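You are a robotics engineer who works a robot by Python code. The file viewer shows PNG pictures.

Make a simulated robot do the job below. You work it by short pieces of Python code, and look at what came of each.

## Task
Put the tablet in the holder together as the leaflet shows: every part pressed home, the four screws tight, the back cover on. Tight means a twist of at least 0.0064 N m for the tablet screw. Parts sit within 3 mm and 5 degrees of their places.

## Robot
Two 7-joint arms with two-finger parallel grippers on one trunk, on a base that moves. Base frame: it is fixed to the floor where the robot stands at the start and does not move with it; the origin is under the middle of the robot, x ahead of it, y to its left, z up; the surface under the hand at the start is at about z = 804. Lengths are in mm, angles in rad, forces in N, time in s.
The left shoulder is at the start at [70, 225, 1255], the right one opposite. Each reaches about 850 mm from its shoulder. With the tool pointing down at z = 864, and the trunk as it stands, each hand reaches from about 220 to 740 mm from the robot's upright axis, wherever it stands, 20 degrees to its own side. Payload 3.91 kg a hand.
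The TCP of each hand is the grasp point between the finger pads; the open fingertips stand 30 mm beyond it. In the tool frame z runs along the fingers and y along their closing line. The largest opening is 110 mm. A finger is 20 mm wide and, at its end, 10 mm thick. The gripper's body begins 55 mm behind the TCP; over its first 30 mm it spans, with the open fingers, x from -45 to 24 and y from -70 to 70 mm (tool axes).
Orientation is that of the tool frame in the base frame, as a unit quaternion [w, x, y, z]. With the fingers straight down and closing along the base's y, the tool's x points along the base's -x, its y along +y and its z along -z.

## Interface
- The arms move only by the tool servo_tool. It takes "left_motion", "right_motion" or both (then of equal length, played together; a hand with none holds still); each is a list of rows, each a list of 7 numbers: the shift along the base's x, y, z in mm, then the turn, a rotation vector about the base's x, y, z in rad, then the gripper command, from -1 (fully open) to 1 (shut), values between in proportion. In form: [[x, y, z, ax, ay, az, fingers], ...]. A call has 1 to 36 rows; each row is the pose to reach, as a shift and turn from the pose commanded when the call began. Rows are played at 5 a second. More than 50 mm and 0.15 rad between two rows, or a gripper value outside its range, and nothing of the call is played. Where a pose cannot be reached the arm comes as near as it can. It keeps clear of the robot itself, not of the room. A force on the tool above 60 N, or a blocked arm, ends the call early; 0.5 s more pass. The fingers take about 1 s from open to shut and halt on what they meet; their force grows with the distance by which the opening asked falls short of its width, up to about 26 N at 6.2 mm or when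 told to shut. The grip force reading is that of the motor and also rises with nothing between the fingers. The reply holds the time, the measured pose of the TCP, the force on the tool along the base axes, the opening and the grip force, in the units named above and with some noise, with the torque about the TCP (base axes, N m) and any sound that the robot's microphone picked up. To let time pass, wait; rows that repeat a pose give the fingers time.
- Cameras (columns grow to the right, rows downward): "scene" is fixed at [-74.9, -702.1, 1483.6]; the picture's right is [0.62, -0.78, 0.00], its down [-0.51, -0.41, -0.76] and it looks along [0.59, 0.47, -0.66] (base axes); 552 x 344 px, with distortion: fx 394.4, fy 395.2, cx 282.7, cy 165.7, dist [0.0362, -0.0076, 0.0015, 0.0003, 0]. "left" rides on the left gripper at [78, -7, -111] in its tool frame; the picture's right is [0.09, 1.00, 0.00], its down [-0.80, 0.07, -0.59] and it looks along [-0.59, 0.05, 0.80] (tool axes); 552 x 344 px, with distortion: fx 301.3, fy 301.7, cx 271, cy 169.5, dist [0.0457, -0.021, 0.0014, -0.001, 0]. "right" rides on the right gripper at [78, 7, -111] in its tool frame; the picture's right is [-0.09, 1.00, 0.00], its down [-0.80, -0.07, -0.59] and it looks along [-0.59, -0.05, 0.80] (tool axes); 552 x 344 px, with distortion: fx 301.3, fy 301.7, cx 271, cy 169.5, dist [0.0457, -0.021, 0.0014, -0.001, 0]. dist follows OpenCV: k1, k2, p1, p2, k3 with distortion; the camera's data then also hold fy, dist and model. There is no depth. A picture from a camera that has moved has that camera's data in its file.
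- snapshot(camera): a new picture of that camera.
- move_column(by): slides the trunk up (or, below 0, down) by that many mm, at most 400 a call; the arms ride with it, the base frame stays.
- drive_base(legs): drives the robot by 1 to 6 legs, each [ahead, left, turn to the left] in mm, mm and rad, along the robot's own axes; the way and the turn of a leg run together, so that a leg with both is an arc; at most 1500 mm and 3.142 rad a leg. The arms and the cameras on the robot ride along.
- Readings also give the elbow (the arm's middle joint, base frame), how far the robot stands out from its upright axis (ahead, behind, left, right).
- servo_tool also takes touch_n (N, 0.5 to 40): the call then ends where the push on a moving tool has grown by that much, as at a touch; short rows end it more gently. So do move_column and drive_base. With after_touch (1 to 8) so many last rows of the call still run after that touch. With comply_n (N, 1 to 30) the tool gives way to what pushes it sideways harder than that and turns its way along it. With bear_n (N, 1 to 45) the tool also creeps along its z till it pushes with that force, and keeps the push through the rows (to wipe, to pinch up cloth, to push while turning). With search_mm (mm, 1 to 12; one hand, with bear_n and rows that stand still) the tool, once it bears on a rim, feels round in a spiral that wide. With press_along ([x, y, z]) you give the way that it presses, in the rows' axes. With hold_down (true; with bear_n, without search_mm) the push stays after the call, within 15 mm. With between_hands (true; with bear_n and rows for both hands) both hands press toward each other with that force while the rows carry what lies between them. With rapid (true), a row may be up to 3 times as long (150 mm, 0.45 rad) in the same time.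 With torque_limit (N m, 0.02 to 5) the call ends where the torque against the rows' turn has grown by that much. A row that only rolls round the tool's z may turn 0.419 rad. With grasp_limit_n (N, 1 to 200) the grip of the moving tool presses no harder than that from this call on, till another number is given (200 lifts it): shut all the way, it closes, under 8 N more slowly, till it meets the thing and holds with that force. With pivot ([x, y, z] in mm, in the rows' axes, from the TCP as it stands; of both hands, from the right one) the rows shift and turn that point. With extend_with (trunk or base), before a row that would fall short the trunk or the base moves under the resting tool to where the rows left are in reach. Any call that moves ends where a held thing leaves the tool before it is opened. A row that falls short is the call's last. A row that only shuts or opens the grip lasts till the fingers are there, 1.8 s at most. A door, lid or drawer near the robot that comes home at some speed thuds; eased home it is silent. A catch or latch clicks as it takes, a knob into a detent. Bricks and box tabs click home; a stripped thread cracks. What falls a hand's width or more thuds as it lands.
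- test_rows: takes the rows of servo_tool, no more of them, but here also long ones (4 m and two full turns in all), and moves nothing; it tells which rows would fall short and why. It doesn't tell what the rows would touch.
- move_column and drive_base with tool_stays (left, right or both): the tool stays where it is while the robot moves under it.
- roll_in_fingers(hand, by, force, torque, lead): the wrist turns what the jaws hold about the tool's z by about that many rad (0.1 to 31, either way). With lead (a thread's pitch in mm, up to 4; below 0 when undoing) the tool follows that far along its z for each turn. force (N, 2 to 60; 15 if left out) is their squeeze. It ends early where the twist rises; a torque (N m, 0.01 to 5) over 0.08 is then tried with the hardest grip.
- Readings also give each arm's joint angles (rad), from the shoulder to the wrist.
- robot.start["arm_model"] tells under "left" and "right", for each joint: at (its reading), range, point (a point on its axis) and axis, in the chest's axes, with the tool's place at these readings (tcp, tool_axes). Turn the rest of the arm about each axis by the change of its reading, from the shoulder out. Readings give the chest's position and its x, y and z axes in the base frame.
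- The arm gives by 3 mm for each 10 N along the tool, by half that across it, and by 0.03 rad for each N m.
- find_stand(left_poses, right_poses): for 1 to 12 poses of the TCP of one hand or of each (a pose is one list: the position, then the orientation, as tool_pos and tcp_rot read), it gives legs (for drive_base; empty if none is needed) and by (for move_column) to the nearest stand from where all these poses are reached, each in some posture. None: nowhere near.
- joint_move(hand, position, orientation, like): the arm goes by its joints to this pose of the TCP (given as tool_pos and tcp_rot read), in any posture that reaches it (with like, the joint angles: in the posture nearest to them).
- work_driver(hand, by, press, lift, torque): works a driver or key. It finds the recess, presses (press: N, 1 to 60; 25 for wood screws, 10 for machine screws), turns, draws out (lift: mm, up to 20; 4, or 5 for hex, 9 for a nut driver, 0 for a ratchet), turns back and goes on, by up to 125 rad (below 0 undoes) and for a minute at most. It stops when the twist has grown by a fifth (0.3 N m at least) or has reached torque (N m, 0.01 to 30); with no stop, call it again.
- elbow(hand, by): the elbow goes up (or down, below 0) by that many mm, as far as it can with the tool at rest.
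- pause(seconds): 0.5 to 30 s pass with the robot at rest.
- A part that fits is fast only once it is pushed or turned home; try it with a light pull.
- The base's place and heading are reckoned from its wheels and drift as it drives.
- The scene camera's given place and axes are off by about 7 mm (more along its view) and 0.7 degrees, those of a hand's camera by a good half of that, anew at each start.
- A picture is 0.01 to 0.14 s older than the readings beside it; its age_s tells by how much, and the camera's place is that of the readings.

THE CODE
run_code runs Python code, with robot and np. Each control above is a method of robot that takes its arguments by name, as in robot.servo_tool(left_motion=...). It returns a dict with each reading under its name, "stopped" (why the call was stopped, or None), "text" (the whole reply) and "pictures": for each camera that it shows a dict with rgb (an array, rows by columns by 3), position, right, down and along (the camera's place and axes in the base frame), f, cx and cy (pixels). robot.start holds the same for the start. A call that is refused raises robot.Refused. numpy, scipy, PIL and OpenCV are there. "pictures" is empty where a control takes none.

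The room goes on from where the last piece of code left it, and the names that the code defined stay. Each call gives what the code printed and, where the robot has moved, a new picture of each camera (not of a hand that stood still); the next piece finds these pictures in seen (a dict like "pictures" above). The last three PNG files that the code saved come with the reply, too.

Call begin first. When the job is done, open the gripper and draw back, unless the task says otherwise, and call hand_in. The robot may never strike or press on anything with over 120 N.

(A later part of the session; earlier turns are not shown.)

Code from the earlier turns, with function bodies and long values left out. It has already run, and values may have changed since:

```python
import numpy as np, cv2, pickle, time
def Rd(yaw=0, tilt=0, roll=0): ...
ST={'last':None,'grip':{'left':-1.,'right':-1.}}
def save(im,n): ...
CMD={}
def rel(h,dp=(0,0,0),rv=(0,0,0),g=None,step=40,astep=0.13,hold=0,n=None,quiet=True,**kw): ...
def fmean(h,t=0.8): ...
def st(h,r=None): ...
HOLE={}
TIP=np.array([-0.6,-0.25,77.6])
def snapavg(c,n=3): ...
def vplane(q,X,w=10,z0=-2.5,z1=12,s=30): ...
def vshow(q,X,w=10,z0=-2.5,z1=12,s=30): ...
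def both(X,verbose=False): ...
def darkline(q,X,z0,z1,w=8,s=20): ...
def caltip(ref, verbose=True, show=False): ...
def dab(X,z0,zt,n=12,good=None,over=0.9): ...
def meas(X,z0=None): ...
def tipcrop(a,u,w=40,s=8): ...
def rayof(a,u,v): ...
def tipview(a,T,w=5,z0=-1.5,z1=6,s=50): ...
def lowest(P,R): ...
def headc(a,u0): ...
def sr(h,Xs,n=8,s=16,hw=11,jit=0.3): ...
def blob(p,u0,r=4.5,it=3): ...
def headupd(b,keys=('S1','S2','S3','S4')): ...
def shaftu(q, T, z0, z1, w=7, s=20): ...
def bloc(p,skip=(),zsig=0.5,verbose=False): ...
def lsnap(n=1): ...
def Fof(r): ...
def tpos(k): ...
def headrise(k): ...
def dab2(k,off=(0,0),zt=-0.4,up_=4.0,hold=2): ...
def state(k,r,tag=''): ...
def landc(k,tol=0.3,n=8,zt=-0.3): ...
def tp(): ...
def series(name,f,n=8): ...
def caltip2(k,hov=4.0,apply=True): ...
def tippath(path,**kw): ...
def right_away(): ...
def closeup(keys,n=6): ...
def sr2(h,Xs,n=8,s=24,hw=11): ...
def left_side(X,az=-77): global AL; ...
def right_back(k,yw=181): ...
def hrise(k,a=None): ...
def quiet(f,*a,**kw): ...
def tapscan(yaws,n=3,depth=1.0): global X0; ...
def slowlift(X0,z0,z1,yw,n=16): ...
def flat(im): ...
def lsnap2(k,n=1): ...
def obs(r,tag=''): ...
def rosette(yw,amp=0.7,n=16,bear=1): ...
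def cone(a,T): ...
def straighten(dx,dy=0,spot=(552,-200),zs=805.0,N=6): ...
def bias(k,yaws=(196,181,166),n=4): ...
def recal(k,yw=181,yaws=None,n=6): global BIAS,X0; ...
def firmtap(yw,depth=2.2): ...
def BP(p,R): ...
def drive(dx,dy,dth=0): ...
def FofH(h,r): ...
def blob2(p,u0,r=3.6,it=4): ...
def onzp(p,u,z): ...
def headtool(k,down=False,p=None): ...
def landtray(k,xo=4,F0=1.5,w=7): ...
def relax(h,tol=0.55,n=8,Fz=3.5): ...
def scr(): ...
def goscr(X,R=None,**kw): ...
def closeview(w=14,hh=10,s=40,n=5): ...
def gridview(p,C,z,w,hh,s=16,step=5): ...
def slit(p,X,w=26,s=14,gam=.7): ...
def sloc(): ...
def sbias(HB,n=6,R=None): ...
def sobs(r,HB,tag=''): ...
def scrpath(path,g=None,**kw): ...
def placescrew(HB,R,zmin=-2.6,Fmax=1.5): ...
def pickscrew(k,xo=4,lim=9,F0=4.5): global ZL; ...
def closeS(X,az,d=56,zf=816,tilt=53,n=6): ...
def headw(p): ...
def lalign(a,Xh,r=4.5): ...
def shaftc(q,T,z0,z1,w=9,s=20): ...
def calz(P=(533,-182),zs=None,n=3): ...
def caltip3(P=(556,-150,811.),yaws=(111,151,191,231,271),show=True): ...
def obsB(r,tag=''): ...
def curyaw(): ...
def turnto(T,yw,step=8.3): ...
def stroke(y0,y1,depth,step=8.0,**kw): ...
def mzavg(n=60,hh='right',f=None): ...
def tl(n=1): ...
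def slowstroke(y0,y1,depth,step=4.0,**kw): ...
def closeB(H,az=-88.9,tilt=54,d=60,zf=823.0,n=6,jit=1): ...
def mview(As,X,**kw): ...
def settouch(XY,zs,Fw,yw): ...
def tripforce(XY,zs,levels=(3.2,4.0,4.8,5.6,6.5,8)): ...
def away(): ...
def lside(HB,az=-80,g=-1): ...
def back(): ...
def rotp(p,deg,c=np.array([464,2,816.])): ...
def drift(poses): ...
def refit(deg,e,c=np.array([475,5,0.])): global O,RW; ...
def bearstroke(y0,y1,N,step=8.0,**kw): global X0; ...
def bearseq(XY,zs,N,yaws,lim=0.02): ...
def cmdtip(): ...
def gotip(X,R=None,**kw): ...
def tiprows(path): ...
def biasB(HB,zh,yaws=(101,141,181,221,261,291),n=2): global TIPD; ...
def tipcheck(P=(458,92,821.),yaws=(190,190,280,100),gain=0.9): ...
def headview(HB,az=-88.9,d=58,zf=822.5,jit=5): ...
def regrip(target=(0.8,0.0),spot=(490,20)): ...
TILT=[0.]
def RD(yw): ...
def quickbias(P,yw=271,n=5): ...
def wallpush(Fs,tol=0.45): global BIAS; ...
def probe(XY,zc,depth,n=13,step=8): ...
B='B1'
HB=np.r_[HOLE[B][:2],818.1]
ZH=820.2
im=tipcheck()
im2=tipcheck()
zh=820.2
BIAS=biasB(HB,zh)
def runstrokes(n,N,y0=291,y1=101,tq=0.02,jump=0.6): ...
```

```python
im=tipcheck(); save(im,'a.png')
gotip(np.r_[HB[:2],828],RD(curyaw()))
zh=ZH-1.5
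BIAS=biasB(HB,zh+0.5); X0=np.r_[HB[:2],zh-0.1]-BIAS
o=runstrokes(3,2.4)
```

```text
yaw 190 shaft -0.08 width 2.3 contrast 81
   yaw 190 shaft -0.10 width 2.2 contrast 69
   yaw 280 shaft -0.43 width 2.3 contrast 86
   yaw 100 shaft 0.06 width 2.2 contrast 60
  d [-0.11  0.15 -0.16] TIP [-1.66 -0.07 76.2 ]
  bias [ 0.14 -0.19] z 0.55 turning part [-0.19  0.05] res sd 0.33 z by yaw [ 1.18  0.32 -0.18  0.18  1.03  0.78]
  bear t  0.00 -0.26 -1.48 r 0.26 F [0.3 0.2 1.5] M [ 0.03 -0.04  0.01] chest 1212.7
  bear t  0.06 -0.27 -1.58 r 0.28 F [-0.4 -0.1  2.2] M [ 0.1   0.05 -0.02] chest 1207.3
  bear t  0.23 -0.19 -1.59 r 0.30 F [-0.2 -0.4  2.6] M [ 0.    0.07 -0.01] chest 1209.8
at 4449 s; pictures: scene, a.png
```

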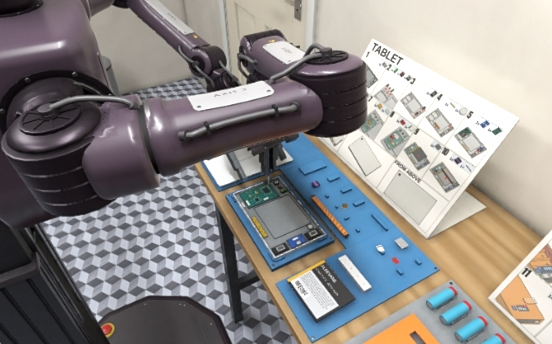

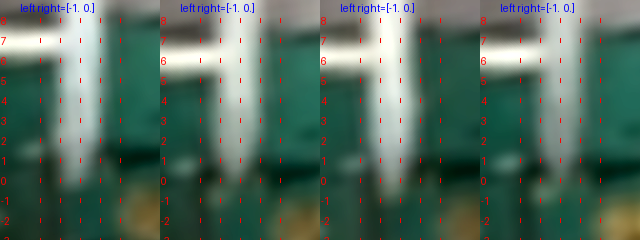

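```python
away(); v1=headview(HB); lside(HB); back()
BIAS=biasB(HB,zh+0.5,yaws=(101,161,221,291)); X0=np.r_[HB[:2],ZH-1.6-0.1]-BIAS
o=runstrokes(1,3.0)
away(); v2=headview(HB); save(np.vstack([v1,v2]),'a.png')
```

```text
cam [490.02 152.65 847.18] elev 26.4
  bias [ 0.61 -0.19] z 0.46 turning part [ 0.19 -0.26] res sd 0.26 z by yaw [0.52 0.2  0.46 0.65]
  bear t -0.14  0.05 -1.59 r 0.15 F [-0.3  0.4  3.2] M [ 0.01  0.02 -0.01] chest 1208.8
  cam [489.78 156.35 847.37] elev 25.2
at 4502 s; pictures: scene, right, left, a.png
```

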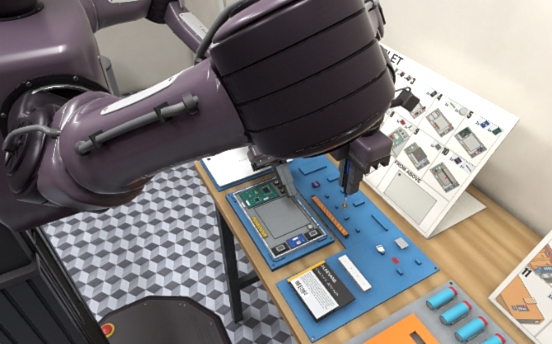

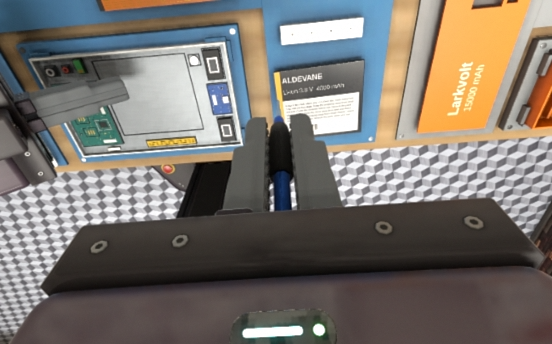

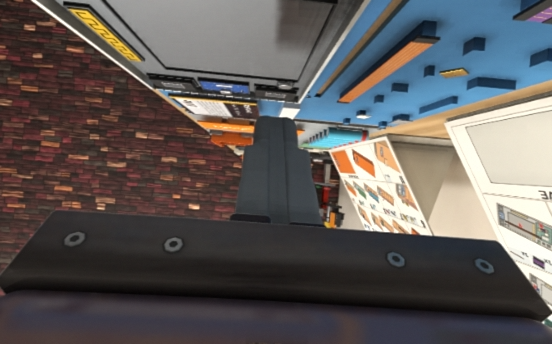

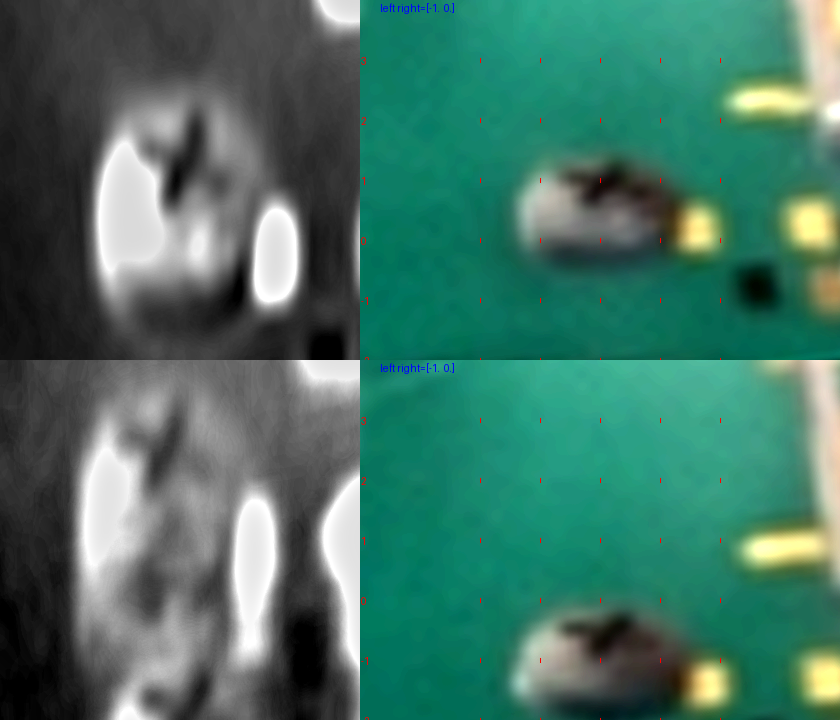

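```python
lside(HB); back()
im=tipcheck(); save(im,'a.png')
gotip(np.array([470,60,850.]),RD(curyaw())); turnto(cmdtip(),181)
B='B3'; HB=np.r_[HOLE[B][:2],818.1]
lside(HB)
st('left'); st('right')
```

```text
yaw 190 shaft -0.33 width 2.2 contrast 85
   yaw 190 shaft -0.28 width 2.3 contrast 74
   yaw 280 shaft -0.34 width 2.1 contrast 75
   yaw 100 shaft -0.03 width 2.1 contrast 63
  d [ 0.12  0.12 -0.16] TIP [-1.56  0.03 76.2 ]
left t 4529.2 p [435.4 141.6 865.2] ypr [-80.2  48.3  -0.2] F [-0.9 -0.7 -0.1] M [-0.02  0.   -0.02] w 109.5 gf 0.1 q5,7 -0.262 1.044
right t 4529.2 p [471.8  59.1 925.9] ypr [-179.    -0.3   -0.2] F [-0.1 -0.3  0.4] M [-0.02 -0.03 -0.01] w 11.1 gf 25.8 q5,7 -1.063 0.063
at 4529 s; pictures: scene, right, left, a.png
```

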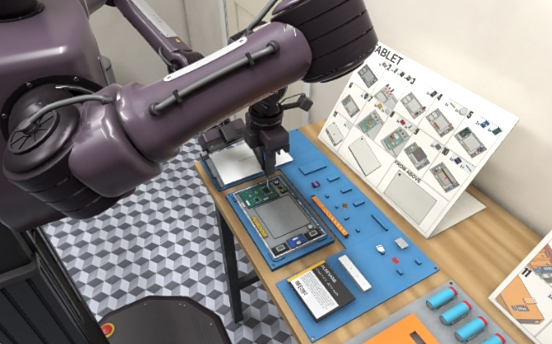

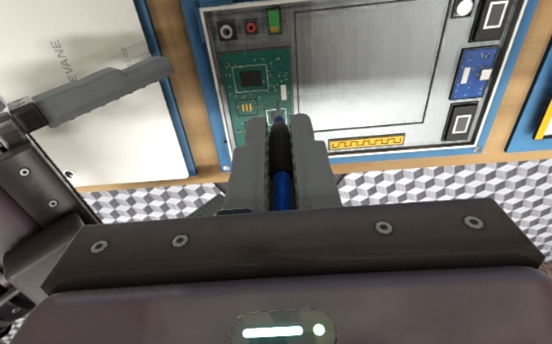

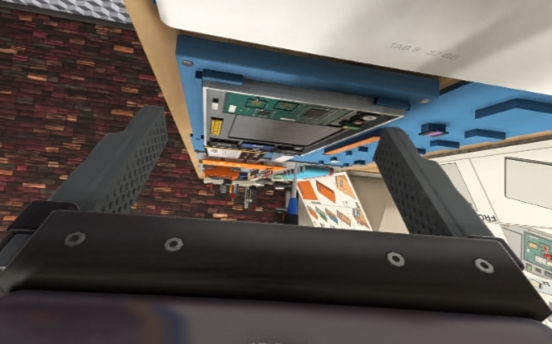

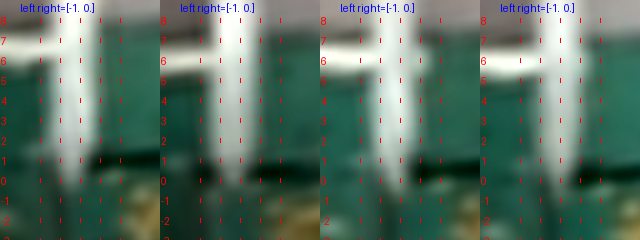

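```python
gotip(np.r_[HB[:2],845],RD(181)); gotip(np.r_[HB[:2],828],RD(181))
zh=820.2
BIAS=biasB(HB,zh); X0=np.r_[HB[:2],zh-0.1]-BIAS
o=runstrokes(4,2.2)
```

```text
bias [ 0.8  -0.48] z 1.14 turning part [-0.17 -0.03] res sd 0.30 z by yaw [1.29 0.8  0.97 1.49 1.06 1.24]
  bear t -0.46 -0.46 -0.03 r 0.65 F [0.  0.2 1.9] M [ 0.04 -0.02 -0.01] chest 1205.0
  bear t -0.01 -0.06 -0.18 r 0.06 F [-0.1 -0.8  2.1] M [-0.03 -0.    0.01] chest 1205.9
  bear t -0.01  0.24 -0.33 r 0.24 F [ 0.1 -0.2  1.6] M [ 0.02  0.02 -0.01] chest 1206.2
  bear t  0.08  0.17 -0.41 r 0.18 F [-0.4 -0.3  1.9] M [-0.03 -0.05 -0.01] chest 1206.4
at 4591 s; pictures: scene, right
```

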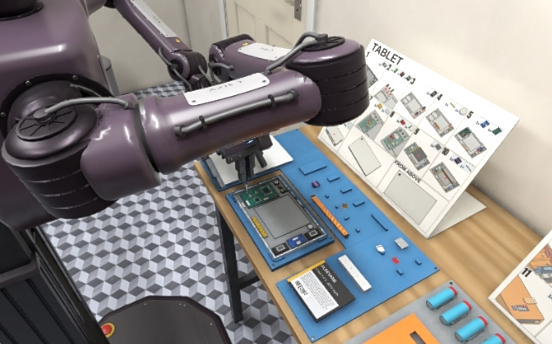

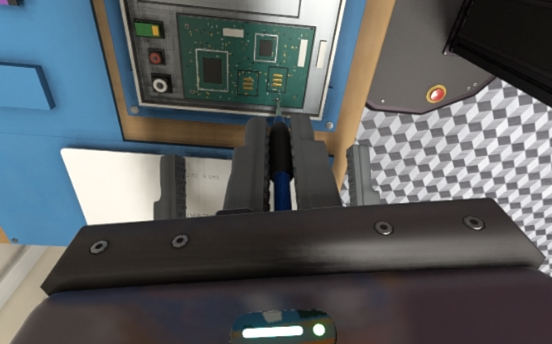

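```python
o=runstrokes(6,2.4)
```

```text
bear t -0.34  0.42 -0.65 r 0.54 F [ 0.2 -0.3  1.6] M [-0.04 -0.01  0.05] chest 1206.0
  bear t -0.18  0.28 -0.79 r 0.33 F [ 0.2 -0.4  2. ] M [-0.06 -0.05 -0.03] chest 1205.5
  bear t -0.23  0.05 -0.84 r 0.23 F [-0.1 -0.2  1.8] M [-0.02  0.04 -0.03] chest 1205.9
  bear t -0.34 -0.05 -1.02 r 0.34 F [ 0.5 -0.1  1.8] M [ 0.02 -0.03  0.  ] chest 1206.5
  bear t  0.16  0.29 -1.20 r 0.33 F [-0.5  0.1  1.8] M [-0.01 -0.02  0.01] chest 1205.6
  bear t  0.13  0.24 -1.28 r 0.28 F [-0.8  0.   2.1] M [-0.02  0.02  0.02] chest 1204.7
at 4665 s; pictures: scene
```

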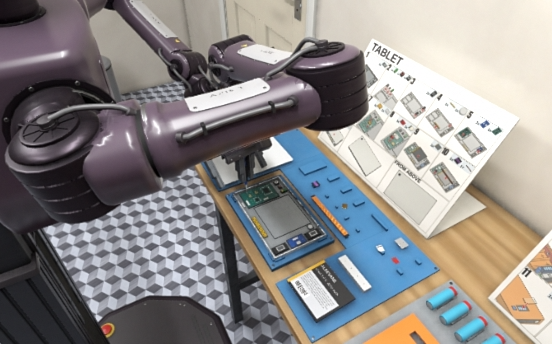

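```python
o=runstrokes(5,2.4)
```

```text
bear t -0.34  0.32 -1.35 r 0.47 F [ 0.6 -0.4  2.1] M [-0.01 -0.02  0.  ] chest 1200.9
  bear t -0.07  0.28 -1.29 r 0.29 F [-0.3  0.2  1.7] M [ 0.    0.04 -0.01] chest 1201.3
  bear t -0.09  0.34 -1.27 r 0.35 F [ 0.2 -0.1  3.1] M [0.03 0.05 0.01] chest 1199.6
  bear t -0.16  0.13 -1.32 r 0.21 F [-0.2  0.6  1.2] M [ 0.02 -0.01 -0.02] chest 1197.4
  bear t -0.01  0.36 -1.26 r 0.36 F [-0.2 -0.   1.7] M [-0.    0.06  0.  ] chest 1196.2
at 4737 s; pictures: scene
```

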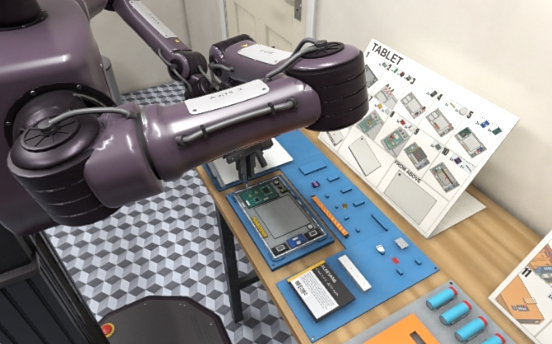

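```python
away(); v1=headview(HB); lside(HB); back()
zh=ZH-1.3
BIAS=biasB(HB,zh+0.5,yaws=(101,161,221,291)); X0=np.r_[HB[:2],zh-0.1]-BIAS
o=runstrokes(1,3.2)
away(); v2=headview(HB); save(np.vstack([v1,v2]),'a.png')
```

```text
cam [433.28 152.06 847.59] elev 26.6
  bias [0.42 0.04] z 0.18 turning part [ 0.02 -0.08] res sd 0.25 z by yaw [ 0.39 -0.06  0.51 -0.1 ]
  bear t -0.56 -0.22 -1.25 r 0.60 F [-0.3  0.2  2.6] M [0.06 0.   0.02] chest 1194.5
  cam [434.52 151.76 847.76] elev 26.8
at 4795 s; pictures: scene, right, left, a.png
```

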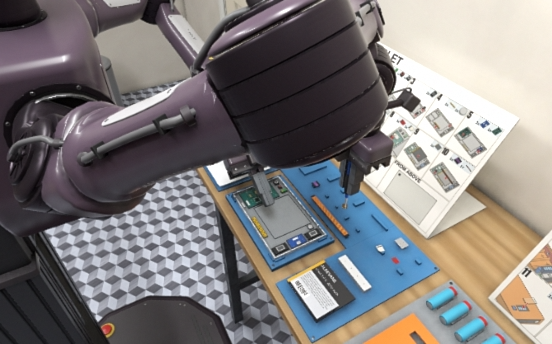

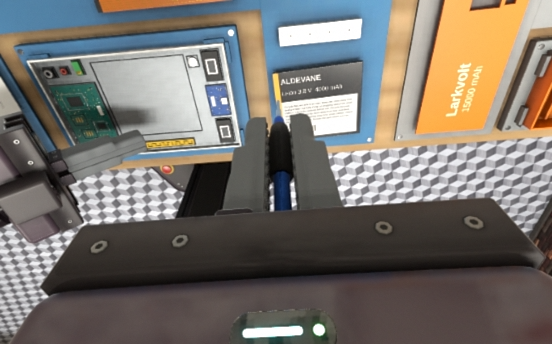

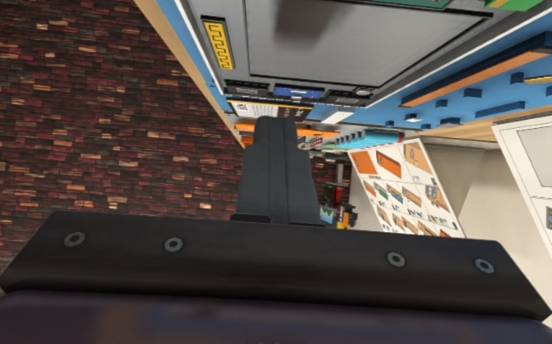

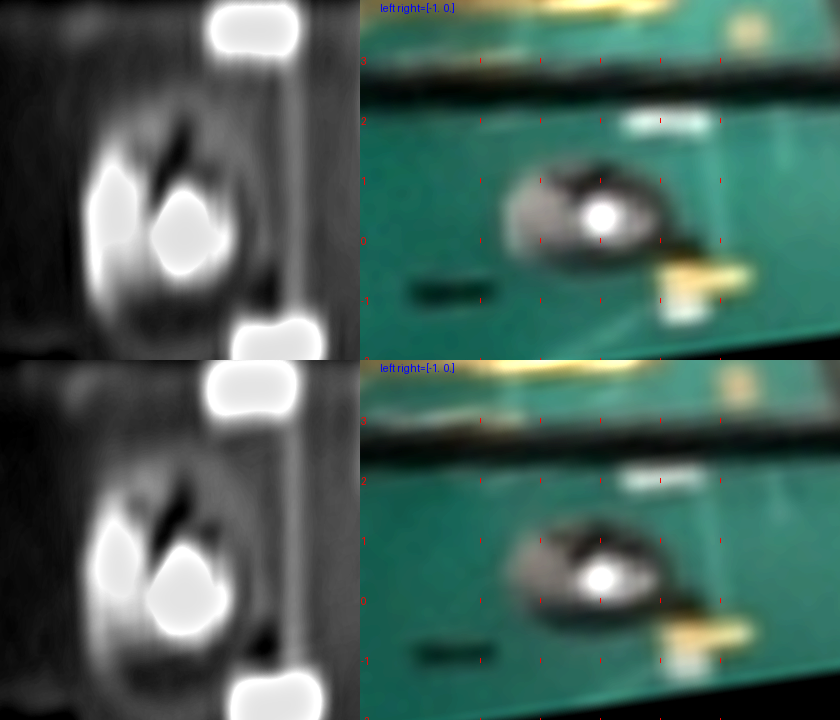

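```python
import linecache
ks=list(linecache.cache.keys()); ks2=[k for k in ks if not k.endswith('.py') or 'site-packages' not in k]
print(len(ks), ks2[:10], ks2[-5:])
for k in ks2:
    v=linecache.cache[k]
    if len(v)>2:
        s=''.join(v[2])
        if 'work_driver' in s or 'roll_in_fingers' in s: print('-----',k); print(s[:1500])
print(ST.keys())
```

```text
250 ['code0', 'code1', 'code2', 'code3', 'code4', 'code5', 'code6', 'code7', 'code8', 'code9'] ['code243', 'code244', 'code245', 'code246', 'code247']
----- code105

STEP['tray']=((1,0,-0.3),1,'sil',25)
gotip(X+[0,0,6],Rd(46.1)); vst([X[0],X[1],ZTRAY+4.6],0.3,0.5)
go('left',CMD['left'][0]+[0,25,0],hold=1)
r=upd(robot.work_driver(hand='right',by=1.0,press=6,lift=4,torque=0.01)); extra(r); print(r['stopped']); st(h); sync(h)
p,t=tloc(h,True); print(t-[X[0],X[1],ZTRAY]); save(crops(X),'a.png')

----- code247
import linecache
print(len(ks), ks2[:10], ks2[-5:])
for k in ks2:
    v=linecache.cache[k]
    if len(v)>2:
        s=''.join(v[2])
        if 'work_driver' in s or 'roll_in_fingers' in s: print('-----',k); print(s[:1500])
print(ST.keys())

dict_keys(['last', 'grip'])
at 4795 s; pictures: none, as the robot has not moved
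```

```python
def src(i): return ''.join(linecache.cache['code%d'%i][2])
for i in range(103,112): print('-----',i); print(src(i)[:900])
```

```text
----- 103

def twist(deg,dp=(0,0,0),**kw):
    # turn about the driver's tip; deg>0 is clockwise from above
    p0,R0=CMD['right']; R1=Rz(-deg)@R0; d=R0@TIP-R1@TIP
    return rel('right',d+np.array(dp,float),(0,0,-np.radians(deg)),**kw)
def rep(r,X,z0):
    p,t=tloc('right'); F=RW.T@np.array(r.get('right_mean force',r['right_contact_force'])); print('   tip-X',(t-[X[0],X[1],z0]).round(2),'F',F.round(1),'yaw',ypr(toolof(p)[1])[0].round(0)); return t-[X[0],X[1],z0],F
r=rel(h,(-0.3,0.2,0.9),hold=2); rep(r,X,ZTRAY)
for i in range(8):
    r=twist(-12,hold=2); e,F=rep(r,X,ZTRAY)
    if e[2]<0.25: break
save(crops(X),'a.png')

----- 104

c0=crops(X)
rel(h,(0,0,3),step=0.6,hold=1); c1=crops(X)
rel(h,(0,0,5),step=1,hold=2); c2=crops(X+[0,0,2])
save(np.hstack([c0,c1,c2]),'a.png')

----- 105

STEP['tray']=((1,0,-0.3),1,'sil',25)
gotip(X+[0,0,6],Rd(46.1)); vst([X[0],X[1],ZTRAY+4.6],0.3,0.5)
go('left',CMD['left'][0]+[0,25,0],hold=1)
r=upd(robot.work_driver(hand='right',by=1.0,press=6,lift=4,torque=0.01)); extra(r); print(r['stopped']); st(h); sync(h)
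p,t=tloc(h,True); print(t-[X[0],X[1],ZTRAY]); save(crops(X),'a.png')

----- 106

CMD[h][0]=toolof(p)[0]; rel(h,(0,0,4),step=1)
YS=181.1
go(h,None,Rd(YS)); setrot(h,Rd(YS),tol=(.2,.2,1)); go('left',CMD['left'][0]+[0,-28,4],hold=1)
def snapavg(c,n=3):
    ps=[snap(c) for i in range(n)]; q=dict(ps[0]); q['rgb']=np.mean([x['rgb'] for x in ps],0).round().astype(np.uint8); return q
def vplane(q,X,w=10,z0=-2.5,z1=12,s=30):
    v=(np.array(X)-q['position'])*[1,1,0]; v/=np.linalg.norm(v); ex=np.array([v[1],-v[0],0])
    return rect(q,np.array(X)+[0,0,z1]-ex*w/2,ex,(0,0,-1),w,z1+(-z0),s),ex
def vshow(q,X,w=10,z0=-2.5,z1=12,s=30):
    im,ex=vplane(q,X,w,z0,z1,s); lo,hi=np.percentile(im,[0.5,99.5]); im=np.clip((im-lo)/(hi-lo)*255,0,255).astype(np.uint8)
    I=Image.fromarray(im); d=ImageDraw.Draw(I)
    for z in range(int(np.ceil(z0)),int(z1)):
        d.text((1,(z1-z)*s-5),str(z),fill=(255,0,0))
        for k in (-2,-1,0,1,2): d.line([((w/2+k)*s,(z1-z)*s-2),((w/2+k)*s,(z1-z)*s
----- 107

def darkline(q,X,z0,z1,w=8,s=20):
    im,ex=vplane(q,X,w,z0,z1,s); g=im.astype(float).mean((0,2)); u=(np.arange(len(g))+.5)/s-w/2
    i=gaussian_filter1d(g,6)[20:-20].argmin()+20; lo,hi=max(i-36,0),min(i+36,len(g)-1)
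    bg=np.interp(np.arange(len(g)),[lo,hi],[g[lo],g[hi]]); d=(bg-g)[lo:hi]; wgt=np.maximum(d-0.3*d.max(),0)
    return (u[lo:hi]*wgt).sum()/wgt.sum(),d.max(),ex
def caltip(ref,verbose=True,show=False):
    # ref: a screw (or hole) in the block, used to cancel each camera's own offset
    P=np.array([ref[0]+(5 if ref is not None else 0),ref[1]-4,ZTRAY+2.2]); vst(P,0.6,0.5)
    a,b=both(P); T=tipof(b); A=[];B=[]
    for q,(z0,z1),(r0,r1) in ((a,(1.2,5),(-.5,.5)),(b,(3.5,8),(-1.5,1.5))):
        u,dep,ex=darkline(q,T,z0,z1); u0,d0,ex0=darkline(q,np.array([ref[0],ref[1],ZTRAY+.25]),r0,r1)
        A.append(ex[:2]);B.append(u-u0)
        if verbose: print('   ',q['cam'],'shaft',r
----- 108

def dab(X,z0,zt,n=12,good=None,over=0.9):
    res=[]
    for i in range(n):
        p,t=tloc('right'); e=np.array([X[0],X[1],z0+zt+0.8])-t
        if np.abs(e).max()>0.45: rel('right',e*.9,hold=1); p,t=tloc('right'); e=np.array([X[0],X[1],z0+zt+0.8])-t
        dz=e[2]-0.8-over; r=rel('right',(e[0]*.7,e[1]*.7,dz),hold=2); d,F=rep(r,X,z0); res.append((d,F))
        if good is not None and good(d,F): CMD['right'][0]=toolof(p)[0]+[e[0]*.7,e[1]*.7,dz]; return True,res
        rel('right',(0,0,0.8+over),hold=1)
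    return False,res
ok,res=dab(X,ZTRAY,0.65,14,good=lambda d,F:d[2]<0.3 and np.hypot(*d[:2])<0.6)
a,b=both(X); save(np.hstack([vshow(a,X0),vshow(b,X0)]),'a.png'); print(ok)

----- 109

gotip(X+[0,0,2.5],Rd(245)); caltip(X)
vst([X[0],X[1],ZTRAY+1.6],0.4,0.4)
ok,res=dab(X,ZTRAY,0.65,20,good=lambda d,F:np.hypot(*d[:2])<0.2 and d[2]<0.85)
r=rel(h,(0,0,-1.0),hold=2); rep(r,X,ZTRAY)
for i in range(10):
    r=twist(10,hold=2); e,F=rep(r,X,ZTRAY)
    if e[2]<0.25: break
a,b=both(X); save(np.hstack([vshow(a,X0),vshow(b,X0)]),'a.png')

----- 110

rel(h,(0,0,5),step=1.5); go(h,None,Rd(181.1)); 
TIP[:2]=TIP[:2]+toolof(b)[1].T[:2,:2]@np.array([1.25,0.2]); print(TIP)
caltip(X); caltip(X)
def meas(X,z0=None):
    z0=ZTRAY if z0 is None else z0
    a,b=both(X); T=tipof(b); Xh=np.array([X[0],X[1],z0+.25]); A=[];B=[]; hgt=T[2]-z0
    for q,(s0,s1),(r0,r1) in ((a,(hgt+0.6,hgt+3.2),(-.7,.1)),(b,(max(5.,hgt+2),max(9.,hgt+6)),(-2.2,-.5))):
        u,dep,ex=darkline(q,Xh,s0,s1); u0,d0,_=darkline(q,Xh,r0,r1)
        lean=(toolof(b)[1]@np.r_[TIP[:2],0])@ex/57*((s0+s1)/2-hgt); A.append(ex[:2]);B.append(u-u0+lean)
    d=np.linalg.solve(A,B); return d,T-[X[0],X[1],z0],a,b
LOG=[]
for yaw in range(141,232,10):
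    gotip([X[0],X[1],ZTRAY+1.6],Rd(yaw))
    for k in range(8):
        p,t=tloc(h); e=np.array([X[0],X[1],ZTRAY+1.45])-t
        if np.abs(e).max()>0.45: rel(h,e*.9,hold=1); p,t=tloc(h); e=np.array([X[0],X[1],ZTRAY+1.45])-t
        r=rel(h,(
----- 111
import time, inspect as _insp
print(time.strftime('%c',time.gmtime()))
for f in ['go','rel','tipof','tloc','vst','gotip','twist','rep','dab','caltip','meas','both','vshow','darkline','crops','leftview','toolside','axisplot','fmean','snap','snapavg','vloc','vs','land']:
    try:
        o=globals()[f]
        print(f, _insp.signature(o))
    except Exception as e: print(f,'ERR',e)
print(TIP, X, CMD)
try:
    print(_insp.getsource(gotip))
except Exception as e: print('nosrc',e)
at 4795 s; pictures: none, as the robot has not moved
```

```python
B='B1'; HB=np.r_[HOLE[B][:2],818.1]
lside(HB); gotip(np.array([490,20,860.]),RD(181)); gotip(np.array([490,20,825.]),RD(181))
def drag(C,zs,N,dphi,sgn,yend=181,L=2.2,x0=-0.8,n=8,lim=0.02):
    u=sgn*Rd(yend+dphi*0.3)[:,1]; u[2]=0; S=np.r_[C[:2],zs-0.1]-BIAS+u*x0; y0=yend+dphi
    turnto(S+[0,0,2.0],y0); tippath([(S,y0)]*2); Z=cmdtip()
    path=[(Z,y0)]*4+[(Z+u*L*(i+1)/n,y0-dphi*(i+1)/n) for i in range(n)]; path+=[path[-1]]*3
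    kw=dict(torque_limit=lim) if dphi else {}
    r=tippath(path,bear_n=N,press_along=[0,0,-1],**kw); F=Fof(r); T=tl(); t=T-np.r_[C[:2],zs]
    if not r['stopped']: CMD['right'][0]=CMD['right'][0]+[0,0,T[2]-0.3*F[2]-BIAS[2]-cmdtip()[2]]
    rel('right',(0,0,2.8),n=1)
    v=np.cross([0,0,1.],u)
    print('  dphi %3d sgn %2d  Fdrag %5.2f Fcross %5.2f Fz %4.1f   hand along %5.2f cross %5.2f z %5.2f'%(dphi,sgn,-F@u,F@v,F[2],t@u,t@v,t[2]),r['stopped'] or '')
    return -F@u,F[2],t@u,t[2]
BIAS=quickbias((490,20,819.),yw=195); print(BIAS)
DR={}
for k in range(4):
    for dphi in (0,60):
        DR.setdefault(('floor',dphi),[]).append(drag((490,20),815.1,3.0,dphi,(-1)**k))
for k,v in DR.items(): print(k,np.mean(v,0),np.std(v,0))
```

```text
[1.15 0.01 0.26]
  dphi   0 sgn  1  Fdrag  0.54 Fcross  0.12 Fz  2.4   hand along  0.83 cross -1.08 z -0.03 
  dphi  60 sgn  1  Fdrag -0.28 Fcross  0.19 Fz  2.6   hand along  0.56 cross -1.25 z -0.04 
  dphi   0 sgn -1  Fdrag  0.53 Fcross -0.00 Fz  2.6   hand along  1.33 cross  1.72 z -0.08 
  dphi  60 sgn -1  Fdrag  0.27 Fcross  0.22 Fz  3.2   hand along  1.99 cross  1.09 z -0.07 
  dphi   0 sgn  1  Fdrag  0.16 Fcross -0.04 Fz  2.7   hand along  1.38 cross -1.32 z -0.04 
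  dphi  60 sgn  1  Fdrag -0.28 Fcross -0.02 Fz  2.8   hand along  0.62 cross -1.06 z -0.06 
  dphi   0 sgn -1  Fdrag  0.69 Fcross -0.12 Fz  2.7   hand along  1.58 cross  1.40 z -0.08 
  dphi  60 sgn -1  Fdrag  0.31 Fcross  0.26 Fz  3.3   hand along  2.09 cross  1.45 z -0.06 
('floor', 0) [ 0.48  2.6   1.28 -0.06] [0.2  0.13 0.28 0.02]
('floor', 60) [ 0.01  2.99  1.31 -0.06] [0.29 0.3  0.72 0.01]
at 4856 s; pictures: scene, right, left
```

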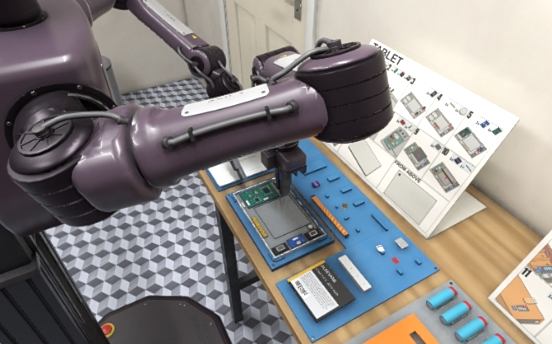

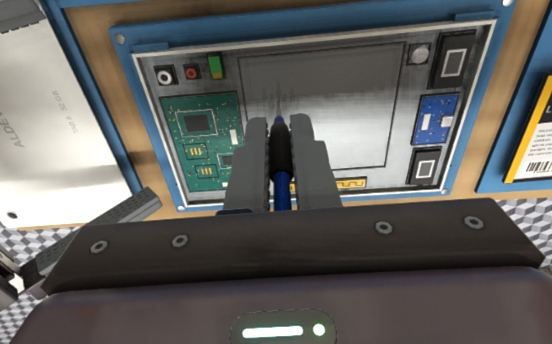

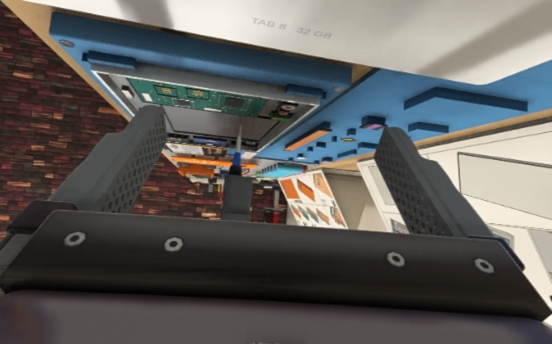

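```python
BIAS=quickbias((490,20,819.),yw=181); print(BIAS)
for L,N in ((2.2,6),(7,6),(7,3)):
    for k in range(4):
        DR.setdefault(('floor',0,L,N),[]).append(drag((490,20),815.1,N,0,(-1)**k,L=L,x0=-L*0.4))
for k,v in DR.items(): print(k,np.mean(v,0),np.std(v,0))
```

```text
[-0.48  0.07  0.4 ]
  dphi   0 sgn  1  Fdrag  1.59 Fcross -0.19 Fz  6.0   hand along -0.67 cross  0.12 z -0.15 
  dphi   0 sgn -1  Fdrag  1.45 Fcross  0.41 Fz  6.1   hand along  0.10 cross -0.87 z -0.17 
  dphi   0 sgn  1  Fdrag  1.46 Fcross -0.23 Fz  5.4   hand along -0.52 cross  0.75 z -0.20 
  dphi   0 sgn -1  Fdrag  1.95 Fcross  0.71 Fz  6.3   hand along  0.20 cross -0.96 z -0.20 
  dphi   0 sgn  1  Fdrag  1.56 Fcross -0.30 Fz  5.6   hand along  1.78 cross  1.04 z -0.22 
  dphi   0 sgn -1  Fdrag  1.78 Fcross  0.16 Fz  6.2   hand along  3.12 cross -0.60 z -0.22 
  dphi   0 sgn  1  Fdrag  1.87 Fcross  0.00 Fz  5.4   hand along  1.49 cross  1.37 z -0.24 
  dphi   0 sgn -1  Fdrag  2.01 Fcross  0.41 Fz  5.7   hand along  3.54 cross -0.93 z -0.28 
  dphi   0 sgn  1  Fdrag  1.13 Fcross -0.07 Fz  2.8   hand along  3.45 cross  1.07 z -0.21 
  dphi   0 sgn -1  Fdrag  1.03 Fcross  0.22 Fz  2.6   hand along  4.56 cross -0.71 z -0.28 
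  dphi   0 sgn  1  Fdrag  0.39 Fcross -0.02 Fz  2.6   hand along  3.47 cross  0.93 z -0.30 
  dphi   0 sgn -1  Fdrag  1.00 Fcross  0.36 Fz  2.9   hand along  5.05 cross -0.90 z -0.27 
('floor', 0) [ 0.48  2.6   1.28 -0.06] [0.2  0.13 0.28 0.02]
('floor', 60) [ 0.01  2.99  1.31 -0.06] [0.29 0.3  0.72 0.01]
('floor', 0, 2.2, 6) [ 1.61  5.93 -0.22 -0.18] [0.2  0.35 0.38 0.02]
('floor', 0, 7, 6) [ 1.81  5.72  2.48 -0.24] [0.16 0.29 0.87 0.02]
('floor', 0, 7, 3) [ 0.89  2.73  4.13 -0.26] [0.29 0.13 0.69 0.03]
at 4918 s; pictures: scene, right
```

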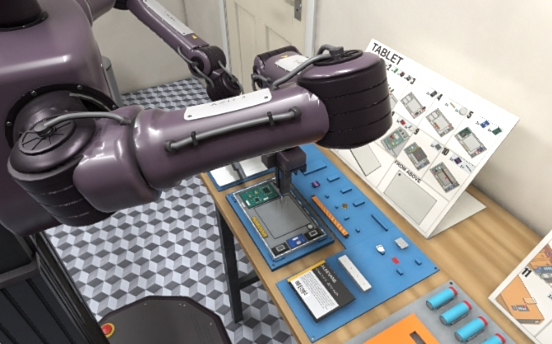

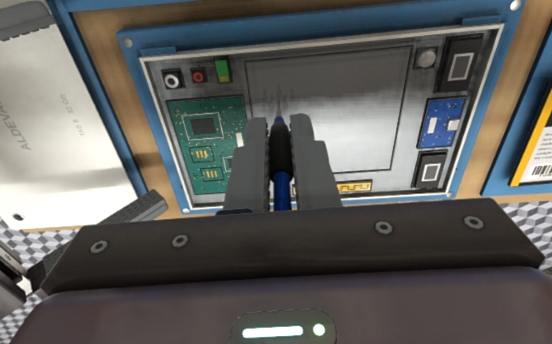

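```python
def dragset(name,C,zs,N,dphis,n,L=2.6,x0=-0.9):
    global BIAS
    for k in range(n):
        for dphi in dphis:
            sgn=(-1)**k; yend=181; u=sgn*Rd(yend+dphi*0.3)[:,1]; u[2]=0; v=np.cross([0,0,1.],u)
            S=np.r_[C[:2],zs-0.1]-BIAS+u*x0; y0=yend+dphi; m=8
            turnto(S+[0,0,2.0],y0); tippath([(S,y0)]*2); Z=cmdtip()
            path=[(Z,y0)]*4+[(Z+u*L*(i+1)/m,y0-dphi*(i+1)/m) for i in range(m)]; path+=[path[-1]]*5
            kw=dict(torque_limit=0.02) if dphi else {}
            r=tippath(path,bear_n=N,press_along=[0,0,-1],**kw); F=Fof(r); T=tl(); t=T-np.r_[C[:2],zs]
            if not r['stopped']: CMD['right'][0]=CMD['right'][0]+[0,0,T[2]-0.3*F[2]-BIAS[2]-cmdtip()[2]]
            rel('right',(0,0,2.8),n=1)
            e=t*[1,1,0]-u*(L+x0)-F*[1,1,0]*1.0
            print('  %s dphi %3d sgn %2d Fdrag %5.2f Fz %4.1f along %5.2f cross %5.2f z %5.2f'%(name,dphi,sgn,-F@u,F[2],t@u,t@v,t[2]),r['stopped'] or '')
            if r['stopped']: BIAS=quickbias(np.r_[C[:2],zs+4],yw=190); continue
            BIAS=BIAS+0.3*e
            DR.setdefault((name,dphi,N),[]).append((-F@u,F[2],t@u,t[2],sgn))
BIAS=quickbias((490,20,819.),yw=190); print(BIAS)
dragset('floor',(490,20),815.1,3.0,(0,30),8)
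for k,v in DR.items():
    if len(k)==3: print(k,np.mean(v,0),np.std(v,0))
```

```text
[0.44 0.99 0.07]
  floor dphi   0 sgn  1 Fdrag  0.39 Fz  2.9 along  1.09 cross  0.13 z -0.20 
  floor dphi  30 sgn  1 Fdrag -0.41 Fz  3.0 along  1.10 cross -0.10 z -0.24 
  floor dphi   0 sgn -1 Fdrag  0.72 Fz  2.9 along  1.46 cross  0.35 z -0.22 
  floor dphi  30 sgn -1 Fdrag  0.00 Fz  2.9 along  1.90 cross  0.17 z -0.23 
  floor dphi   0 sgn  1 Fdrag  0.57 Fz  3.2 along  1.47 cross  0.05 z -0.22 
  floor dphi  30 sgn  1 Fdrag -0.49 Fz  2.9 along  1.33 cross -0.20 z -0.23 
  floor dphi   0 sgn -1 Fdrag  0.74 Fz  2.4 along  1.24 cross  0.02 z -0.23 
  floor dphi  30 sgn -1 Fdrag  0.39 Fz  2.8 along  1.04 cross  0.26 z -0.23 
  floor dphi   0 sgn  1 Fdrag  0.32 Fz  2.9 along  2.23 cross  0.03 z -0.24 
  floor dphi  30 sgn  1 Fdrag  0.06 Fz  3.1 along  1.98 cross -0.03 z -0.24 
  floor dphi   0 sgn -1 Fdrag  0.58 Fz  2.7 along  1.60 cross  0.38 z -0.25 
  floor dphi  30 sgn -1 Fdrag -0.44 Fz  2.5 along  1.53 cross  0.10 z -0.24 
  floor dphi   0 sgn  1 Fdrag  0.41 Fz  2.6 along  1.12 cross -0.13 z -0.25 
  floor dphi  30 sgn  1 Fdrag  0.36 Fz  2.9 along  1.20 cross -0.02 z -0.26 
  floor dphi   0 sgn -1 Fdrag  0.87 Fz  3.0 along  1.36 cross  0.06 z -0.29 
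  floor dphi  30 sgn -1 Fdrag  0.15 Fz  3.2 along  1.49 cross  0.03 z -0.25 
('floor', 0, 3.0) [ 0.57  2.81  1.45 -0.24  0.  ] [0.18 0.23 0.34 0.03 1.  ]
('floor', 30, 3.0) [-0.05  2.91  1.45 -0.24  0.  ] [0.33 0.19 0.33 0.01 1.  ]
at 5022 s; pictures: scene
```

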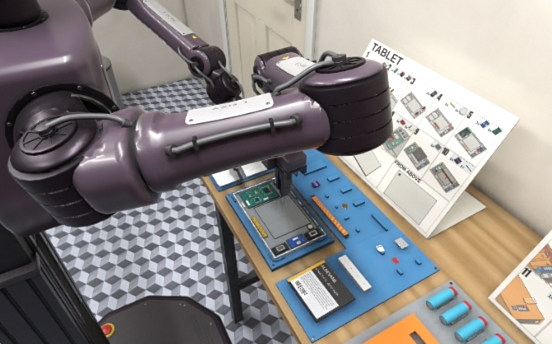

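```python
TIP[2]-=0.22
im=tipcheck(); save(im,'a.png')
gotip(np.r_[HB[:2],828],RD(curyaw()))
BIAS=quickbias(np.r_[HB[:2],822.5],yw=190); print(BIAS)
dragset('head',HB,818.62,3.0,(0,30),8,L=2.4,x0=-1.1)
for k,v in DR.items():
    if len(k)==3: print(k,np.mean(v,0),np.std(v,0))
```

```text
yaw 190 shaft 0.49 width 2.4 contrast 68
   yaw 190 shaft 0.38 width 2.4 contrast 71
   yaw 280 shaft -0.38 width 2.3 contrast 84
   yaw 100 shaft 0.12 width 2.3 contrast 73
  d [-0.58  0.1  -0.11] TIP [-2.08  0.12 75.98]
[ 0.24  0.74 -0.4 ]
  head dphi   0 sgn  1 Fdrag  0.78 Fz  2.6 along  1.07 cross -0.11 z  0.14 
  head dphi  30 sgn  1 Fdrag  2.27 Fz  2.6 along -0.88 cross -0.82 z -0.66 
  head dphi   0 sgn -1 Fdrag  0.56 Fz  3.0 along  2.04 cross  0.31 z -0.51 
  head dphi  30 sgn -1 Fdrag  0.85 Fz  2.8 along  1.65 cross  0.56 z -0.61 
  head dphi   0 sgn  1 Fdrag  2.35 Fz  2.7 along -0.54 cross -0.61 z -0.67 
  head dphi  30 sgn  1 Fdrag  1.81 Fz  2.9 along -0.49 cross -0.67 z -0.71 
  head dphi   0 sgn -1 Fdrag  0.70 Fz  3.1 along  1.80 cross  0.75 z -0.84 
  head dphi  30 sgn -1 Fdrag  0.75 Fz  2.8 along  1.67 cross  0.48 z -0.79 
  head dphi   0 sgn  1 Fdrag  1.64 Fz  3.3 along  0.50 cross -0.63 z -0.66 
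  head dphi  30 sgn  1 Fdrag  2.04 Fz  2.6 along -0.56 cross -0.19 z -0.65 
  head dphi   0 sgn -1 Fdrag  0.28 Fz  2.6 along  2.17 cross  0.10 z -0.82 
  head dphi  30 sgn -1 Fdrag  0.85 Fz  2.9 along  2.11 cross -0.10 z -0.84 
  head dphi   0 sgn  1 Fdrag  0.83 Fz  2.9 along  0.73 cross -0.45 z -0.80 
  head dphi  30 sgn  1 Fdrag  0.03 Fz  2.8 along  0.61 cross -0.53 z -0.75 
  head dphi   0 sgn -1 Fdrag  0.76 Fz  2.7 along  0.71 cross  0.58 z -0.85 
  head dphi  30 sgn -1 Fdrag  0.24 Fz  2.5 along  0.02 cross  0.24 z -0.58 
('floor', 0, 3.0) [ 0.57  2.81  1.45 -0.24  0.  ] [0.18 0.23 0.34 0.03 1.  ]
('floor', 30, 3.0) [-0.05  2.91  1.45 -0.24  0.  ] [0.33 0.19 0.33 0.01 1.  ]
('head', 0, 3.0) [ 0.99  2.87  1.06 -0.63  0.  ] [0.63 0.23 0.86 0.31 1.  ]
('head', 30, 3.0) [ 1.1   2.73  0.52 -0.7   0.  ] [0.78 0.14 1.09 0.08 1.  ]
at 5141 s; pictures: scene, right, a.png
```

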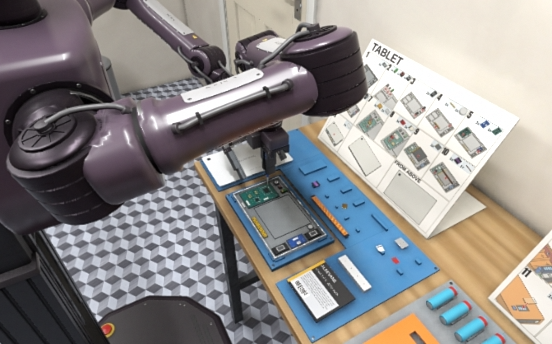

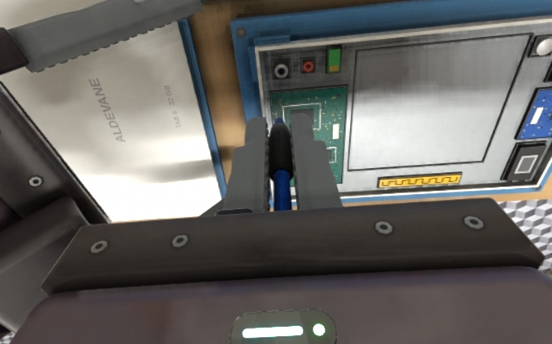

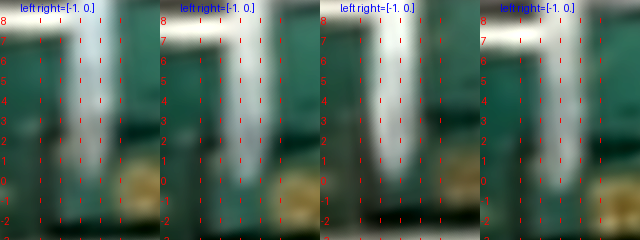

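```python
im=tipcheck(); save(im,'a.png'); im=tipcheck(); save(im,'b.png')
```

```text
yaw 190 shaft 1.36 width 2.4 contrast 63
   yaw 190 shaft 1.26 width 2.4 contrast 66
   yaw 280 shaft -0.30 width 2.3 contrast 72
   yaw 100 shaft -0.05 width 2.4 contrast 65
  d [-1.43 -0.09 -0.13] TIP [-3.37  0.04 75.98]
   yaw 190 shaft 0.06 width 2.4 contrast 84
   yaw 190 shaft 0.09 width 2.3 contrast 81
   yaw 280 shaft -0.22 width 2.3 contrast 69
   yaw 100 shaft 0.05 width 2.2 contrast 64
  d [-0.17  0.07 -0.07] TIP [-3.52  0.1  75.98]
at 5169 s; pictures: scene, right, a.png, b.png
```

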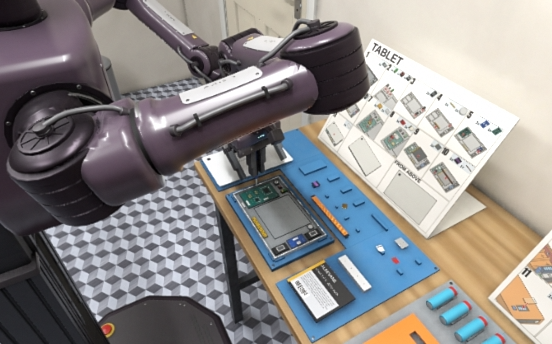

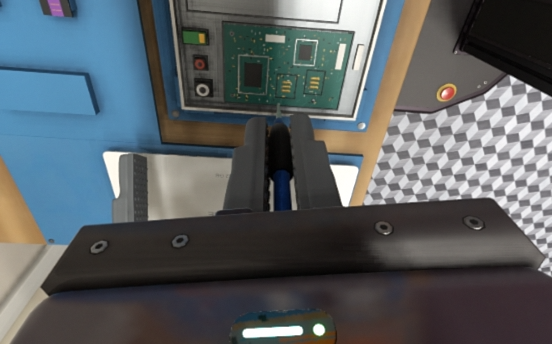

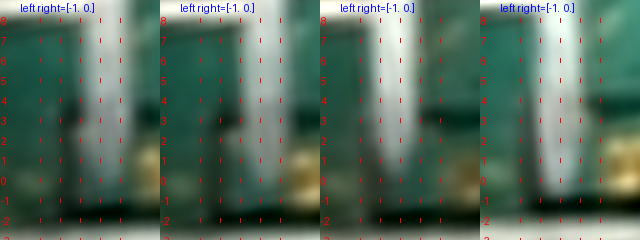

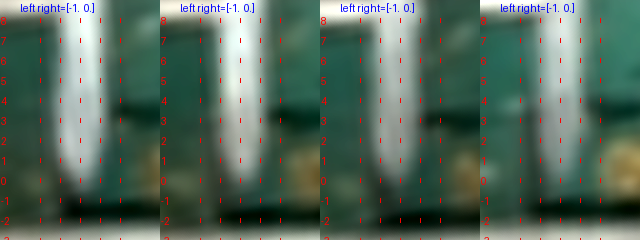

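```python
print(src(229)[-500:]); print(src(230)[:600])
gotip(np.array([490,20,835.]),RD(curyaw()))
regrip(target=(1.5,0))
print(TIP)
im=tipcheck(); save(im,'a.png'); im=tipcheck(); save(im,'b.png')
```

```text
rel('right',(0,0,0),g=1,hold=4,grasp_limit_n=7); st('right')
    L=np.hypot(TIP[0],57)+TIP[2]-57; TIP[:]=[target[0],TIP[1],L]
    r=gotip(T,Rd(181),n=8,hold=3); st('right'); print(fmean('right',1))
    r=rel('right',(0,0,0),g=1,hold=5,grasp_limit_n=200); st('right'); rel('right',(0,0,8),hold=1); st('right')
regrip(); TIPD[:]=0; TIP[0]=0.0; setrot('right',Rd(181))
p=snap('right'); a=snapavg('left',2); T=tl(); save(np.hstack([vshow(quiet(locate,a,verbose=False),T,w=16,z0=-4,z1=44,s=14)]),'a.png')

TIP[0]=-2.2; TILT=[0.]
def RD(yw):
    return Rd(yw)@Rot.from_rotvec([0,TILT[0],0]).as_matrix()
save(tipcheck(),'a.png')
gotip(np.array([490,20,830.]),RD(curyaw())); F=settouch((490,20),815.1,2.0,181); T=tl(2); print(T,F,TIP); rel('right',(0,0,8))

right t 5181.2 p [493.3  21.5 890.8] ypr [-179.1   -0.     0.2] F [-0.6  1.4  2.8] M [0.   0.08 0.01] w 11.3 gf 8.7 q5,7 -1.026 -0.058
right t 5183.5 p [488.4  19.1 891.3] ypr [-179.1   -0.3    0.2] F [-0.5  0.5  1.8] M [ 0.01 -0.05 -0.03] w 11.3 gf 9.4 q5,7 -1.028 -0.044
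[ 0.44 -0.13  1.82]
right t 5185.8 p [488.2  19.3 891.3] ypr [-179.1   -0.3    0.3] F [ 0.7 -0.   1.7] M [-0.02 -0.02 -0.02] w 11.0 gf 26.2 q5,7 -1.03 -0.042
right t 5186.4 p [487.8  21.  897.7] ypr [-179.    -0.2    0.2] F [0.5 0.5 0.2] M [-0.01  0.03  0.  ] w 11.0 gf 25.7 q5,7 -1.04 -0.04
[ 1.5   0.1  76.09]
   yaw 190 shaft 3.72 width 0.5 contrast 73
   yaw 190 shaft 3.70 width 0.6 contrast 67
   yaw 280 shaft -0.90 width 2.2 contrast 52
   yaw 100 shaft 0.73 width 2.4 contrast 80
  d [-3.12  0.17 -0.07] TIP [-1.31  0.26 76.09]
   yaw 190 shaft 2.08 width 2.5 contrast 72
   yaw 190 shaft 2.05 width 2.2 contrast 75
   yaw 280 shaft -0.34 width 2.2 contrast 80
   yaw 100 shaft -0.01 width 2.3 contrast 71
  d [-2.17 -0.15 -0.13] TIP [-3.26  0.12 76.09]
at 5217 s; pictures: scene, a.png, b.png
```

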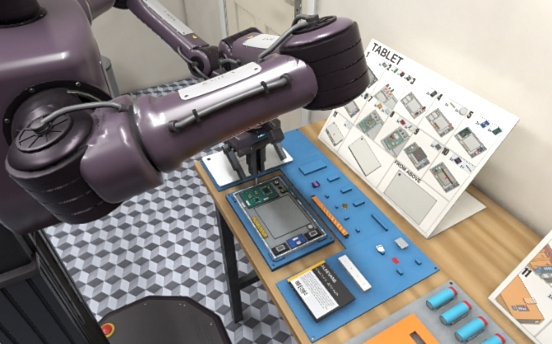

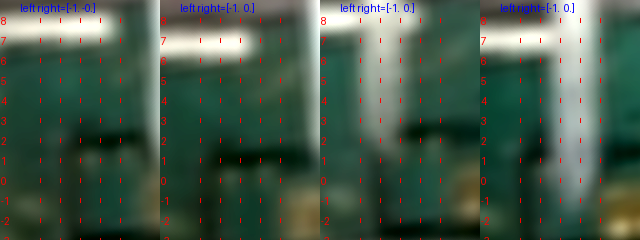

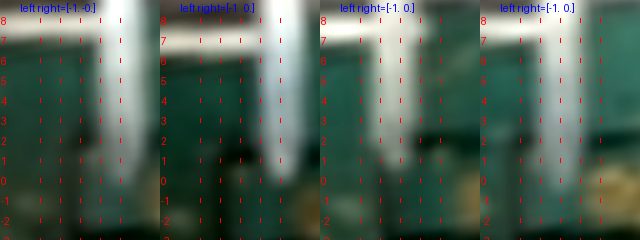

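```python
TIP[0]=-3.5
gotip(cmdtip()*[1,1,0]+[0,0,842],RD(curyaw())); turnto(np.array([450,30,842.]),181)
BIAS=quickbias((411,28,826.),yw=181,n=3); print(BIAS)
gotip(np.array([409,28,817.5])-BIAS,RD(181),hold=1,touch_n=4)
for i in range(8):
    rel('right',(-0.9,0,0),hold=1); F=fmean('right',0.6); T=tl(); print(F,T)
    if F[0]>0.6: break
rel('right',(0,0,0),g=1,hold=4,grasp_limit_n=6)
for i in range(5):
    rel('right',(-1.0,0,0),hold=2); F=fmean('right',0.6); T=tl(); print(F,T,ST['last']['right_grip_width'])
    if F[0]>3: break
rel('right',(0,0,0),g=1,hold=5,grasp_limit_n=200); rel('right',(5,0,0)); rel('right',(0,0,15)); st('right')
TIP[0]=-0.5
im=tipcheck(); save(im,'a.png'); im=tipcheck(); save(im,'b.png')
```

```text
[ 0.12 -0.33  0.42]
[ 0.23 -0.06 -0.15] [408.67  28.25 817.37]
[-0.02  0.23 -0.48] [407.9   27.64 817.8 ]
[-0.13 -0.04 -0.09] [406.73  27.34 817.69]
[ 0.34 -0.29  0.14] [406.02  27.94 817.5 ]
[ 0.13 -0.26 -0.43] [404.9   27.61 817.39]
[ 0.31  0.04 -0.12] [404.54  27.97 817.79]
[0.74 0.28 0.18] [403.88  27.82 817.81]
[ 0.8   0.21 -0.36] [403.58  27.69 817.69] 11.5
[ 1.47 -0.49 -0.21] [402.9   28.23 817.92] 11.5
[ 2.38 -0.18  1.2 ] [401.86  28.12 817.71] 11.5
[1.49 0.15 0.4 ] [401.76  28.1  817.6 ] 11.5
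[ 1.9  -0.11  1.11] [399.84  27.94 817.35] 11.5
right t 5242.0 p [406.   28.  909.1] ypr [-179.    -0.2    0.1] F [-0.6  0.4 -0.2] M [ 0.    0.02 -0.03] w 10.8 gf 26.2 q5,7 -1.065 0.201
   yaw 190 shaft -1.12 width 2.4 contrast 74
   yaw 190 shaft -1.20 width 2.4 contrast 78
   yaw 280 shaft 0.07 width 2.5 contrast 74
   yaw 100 shaft -0.44 width 2.3 contrast 72
  d [ 1.04 -0.05 -0.15] TIP [ 0.43  0.08 76.09]
   yaw 190 shaft -0.27 width 2.4 contrast 77
   yaw 190 shaft -0.22 width 2.3 contrast 75
   yaw 280 shaft -0.15 width 2.3 contrast 87
   yaw 100 shaft -0.18 width 2.2 contrast 78
  d [ 0.12  0.   -0.13] TIP [ 0.54  0.08 76.09]
at 5272 s; pictures: scene, a.png, b.png
```

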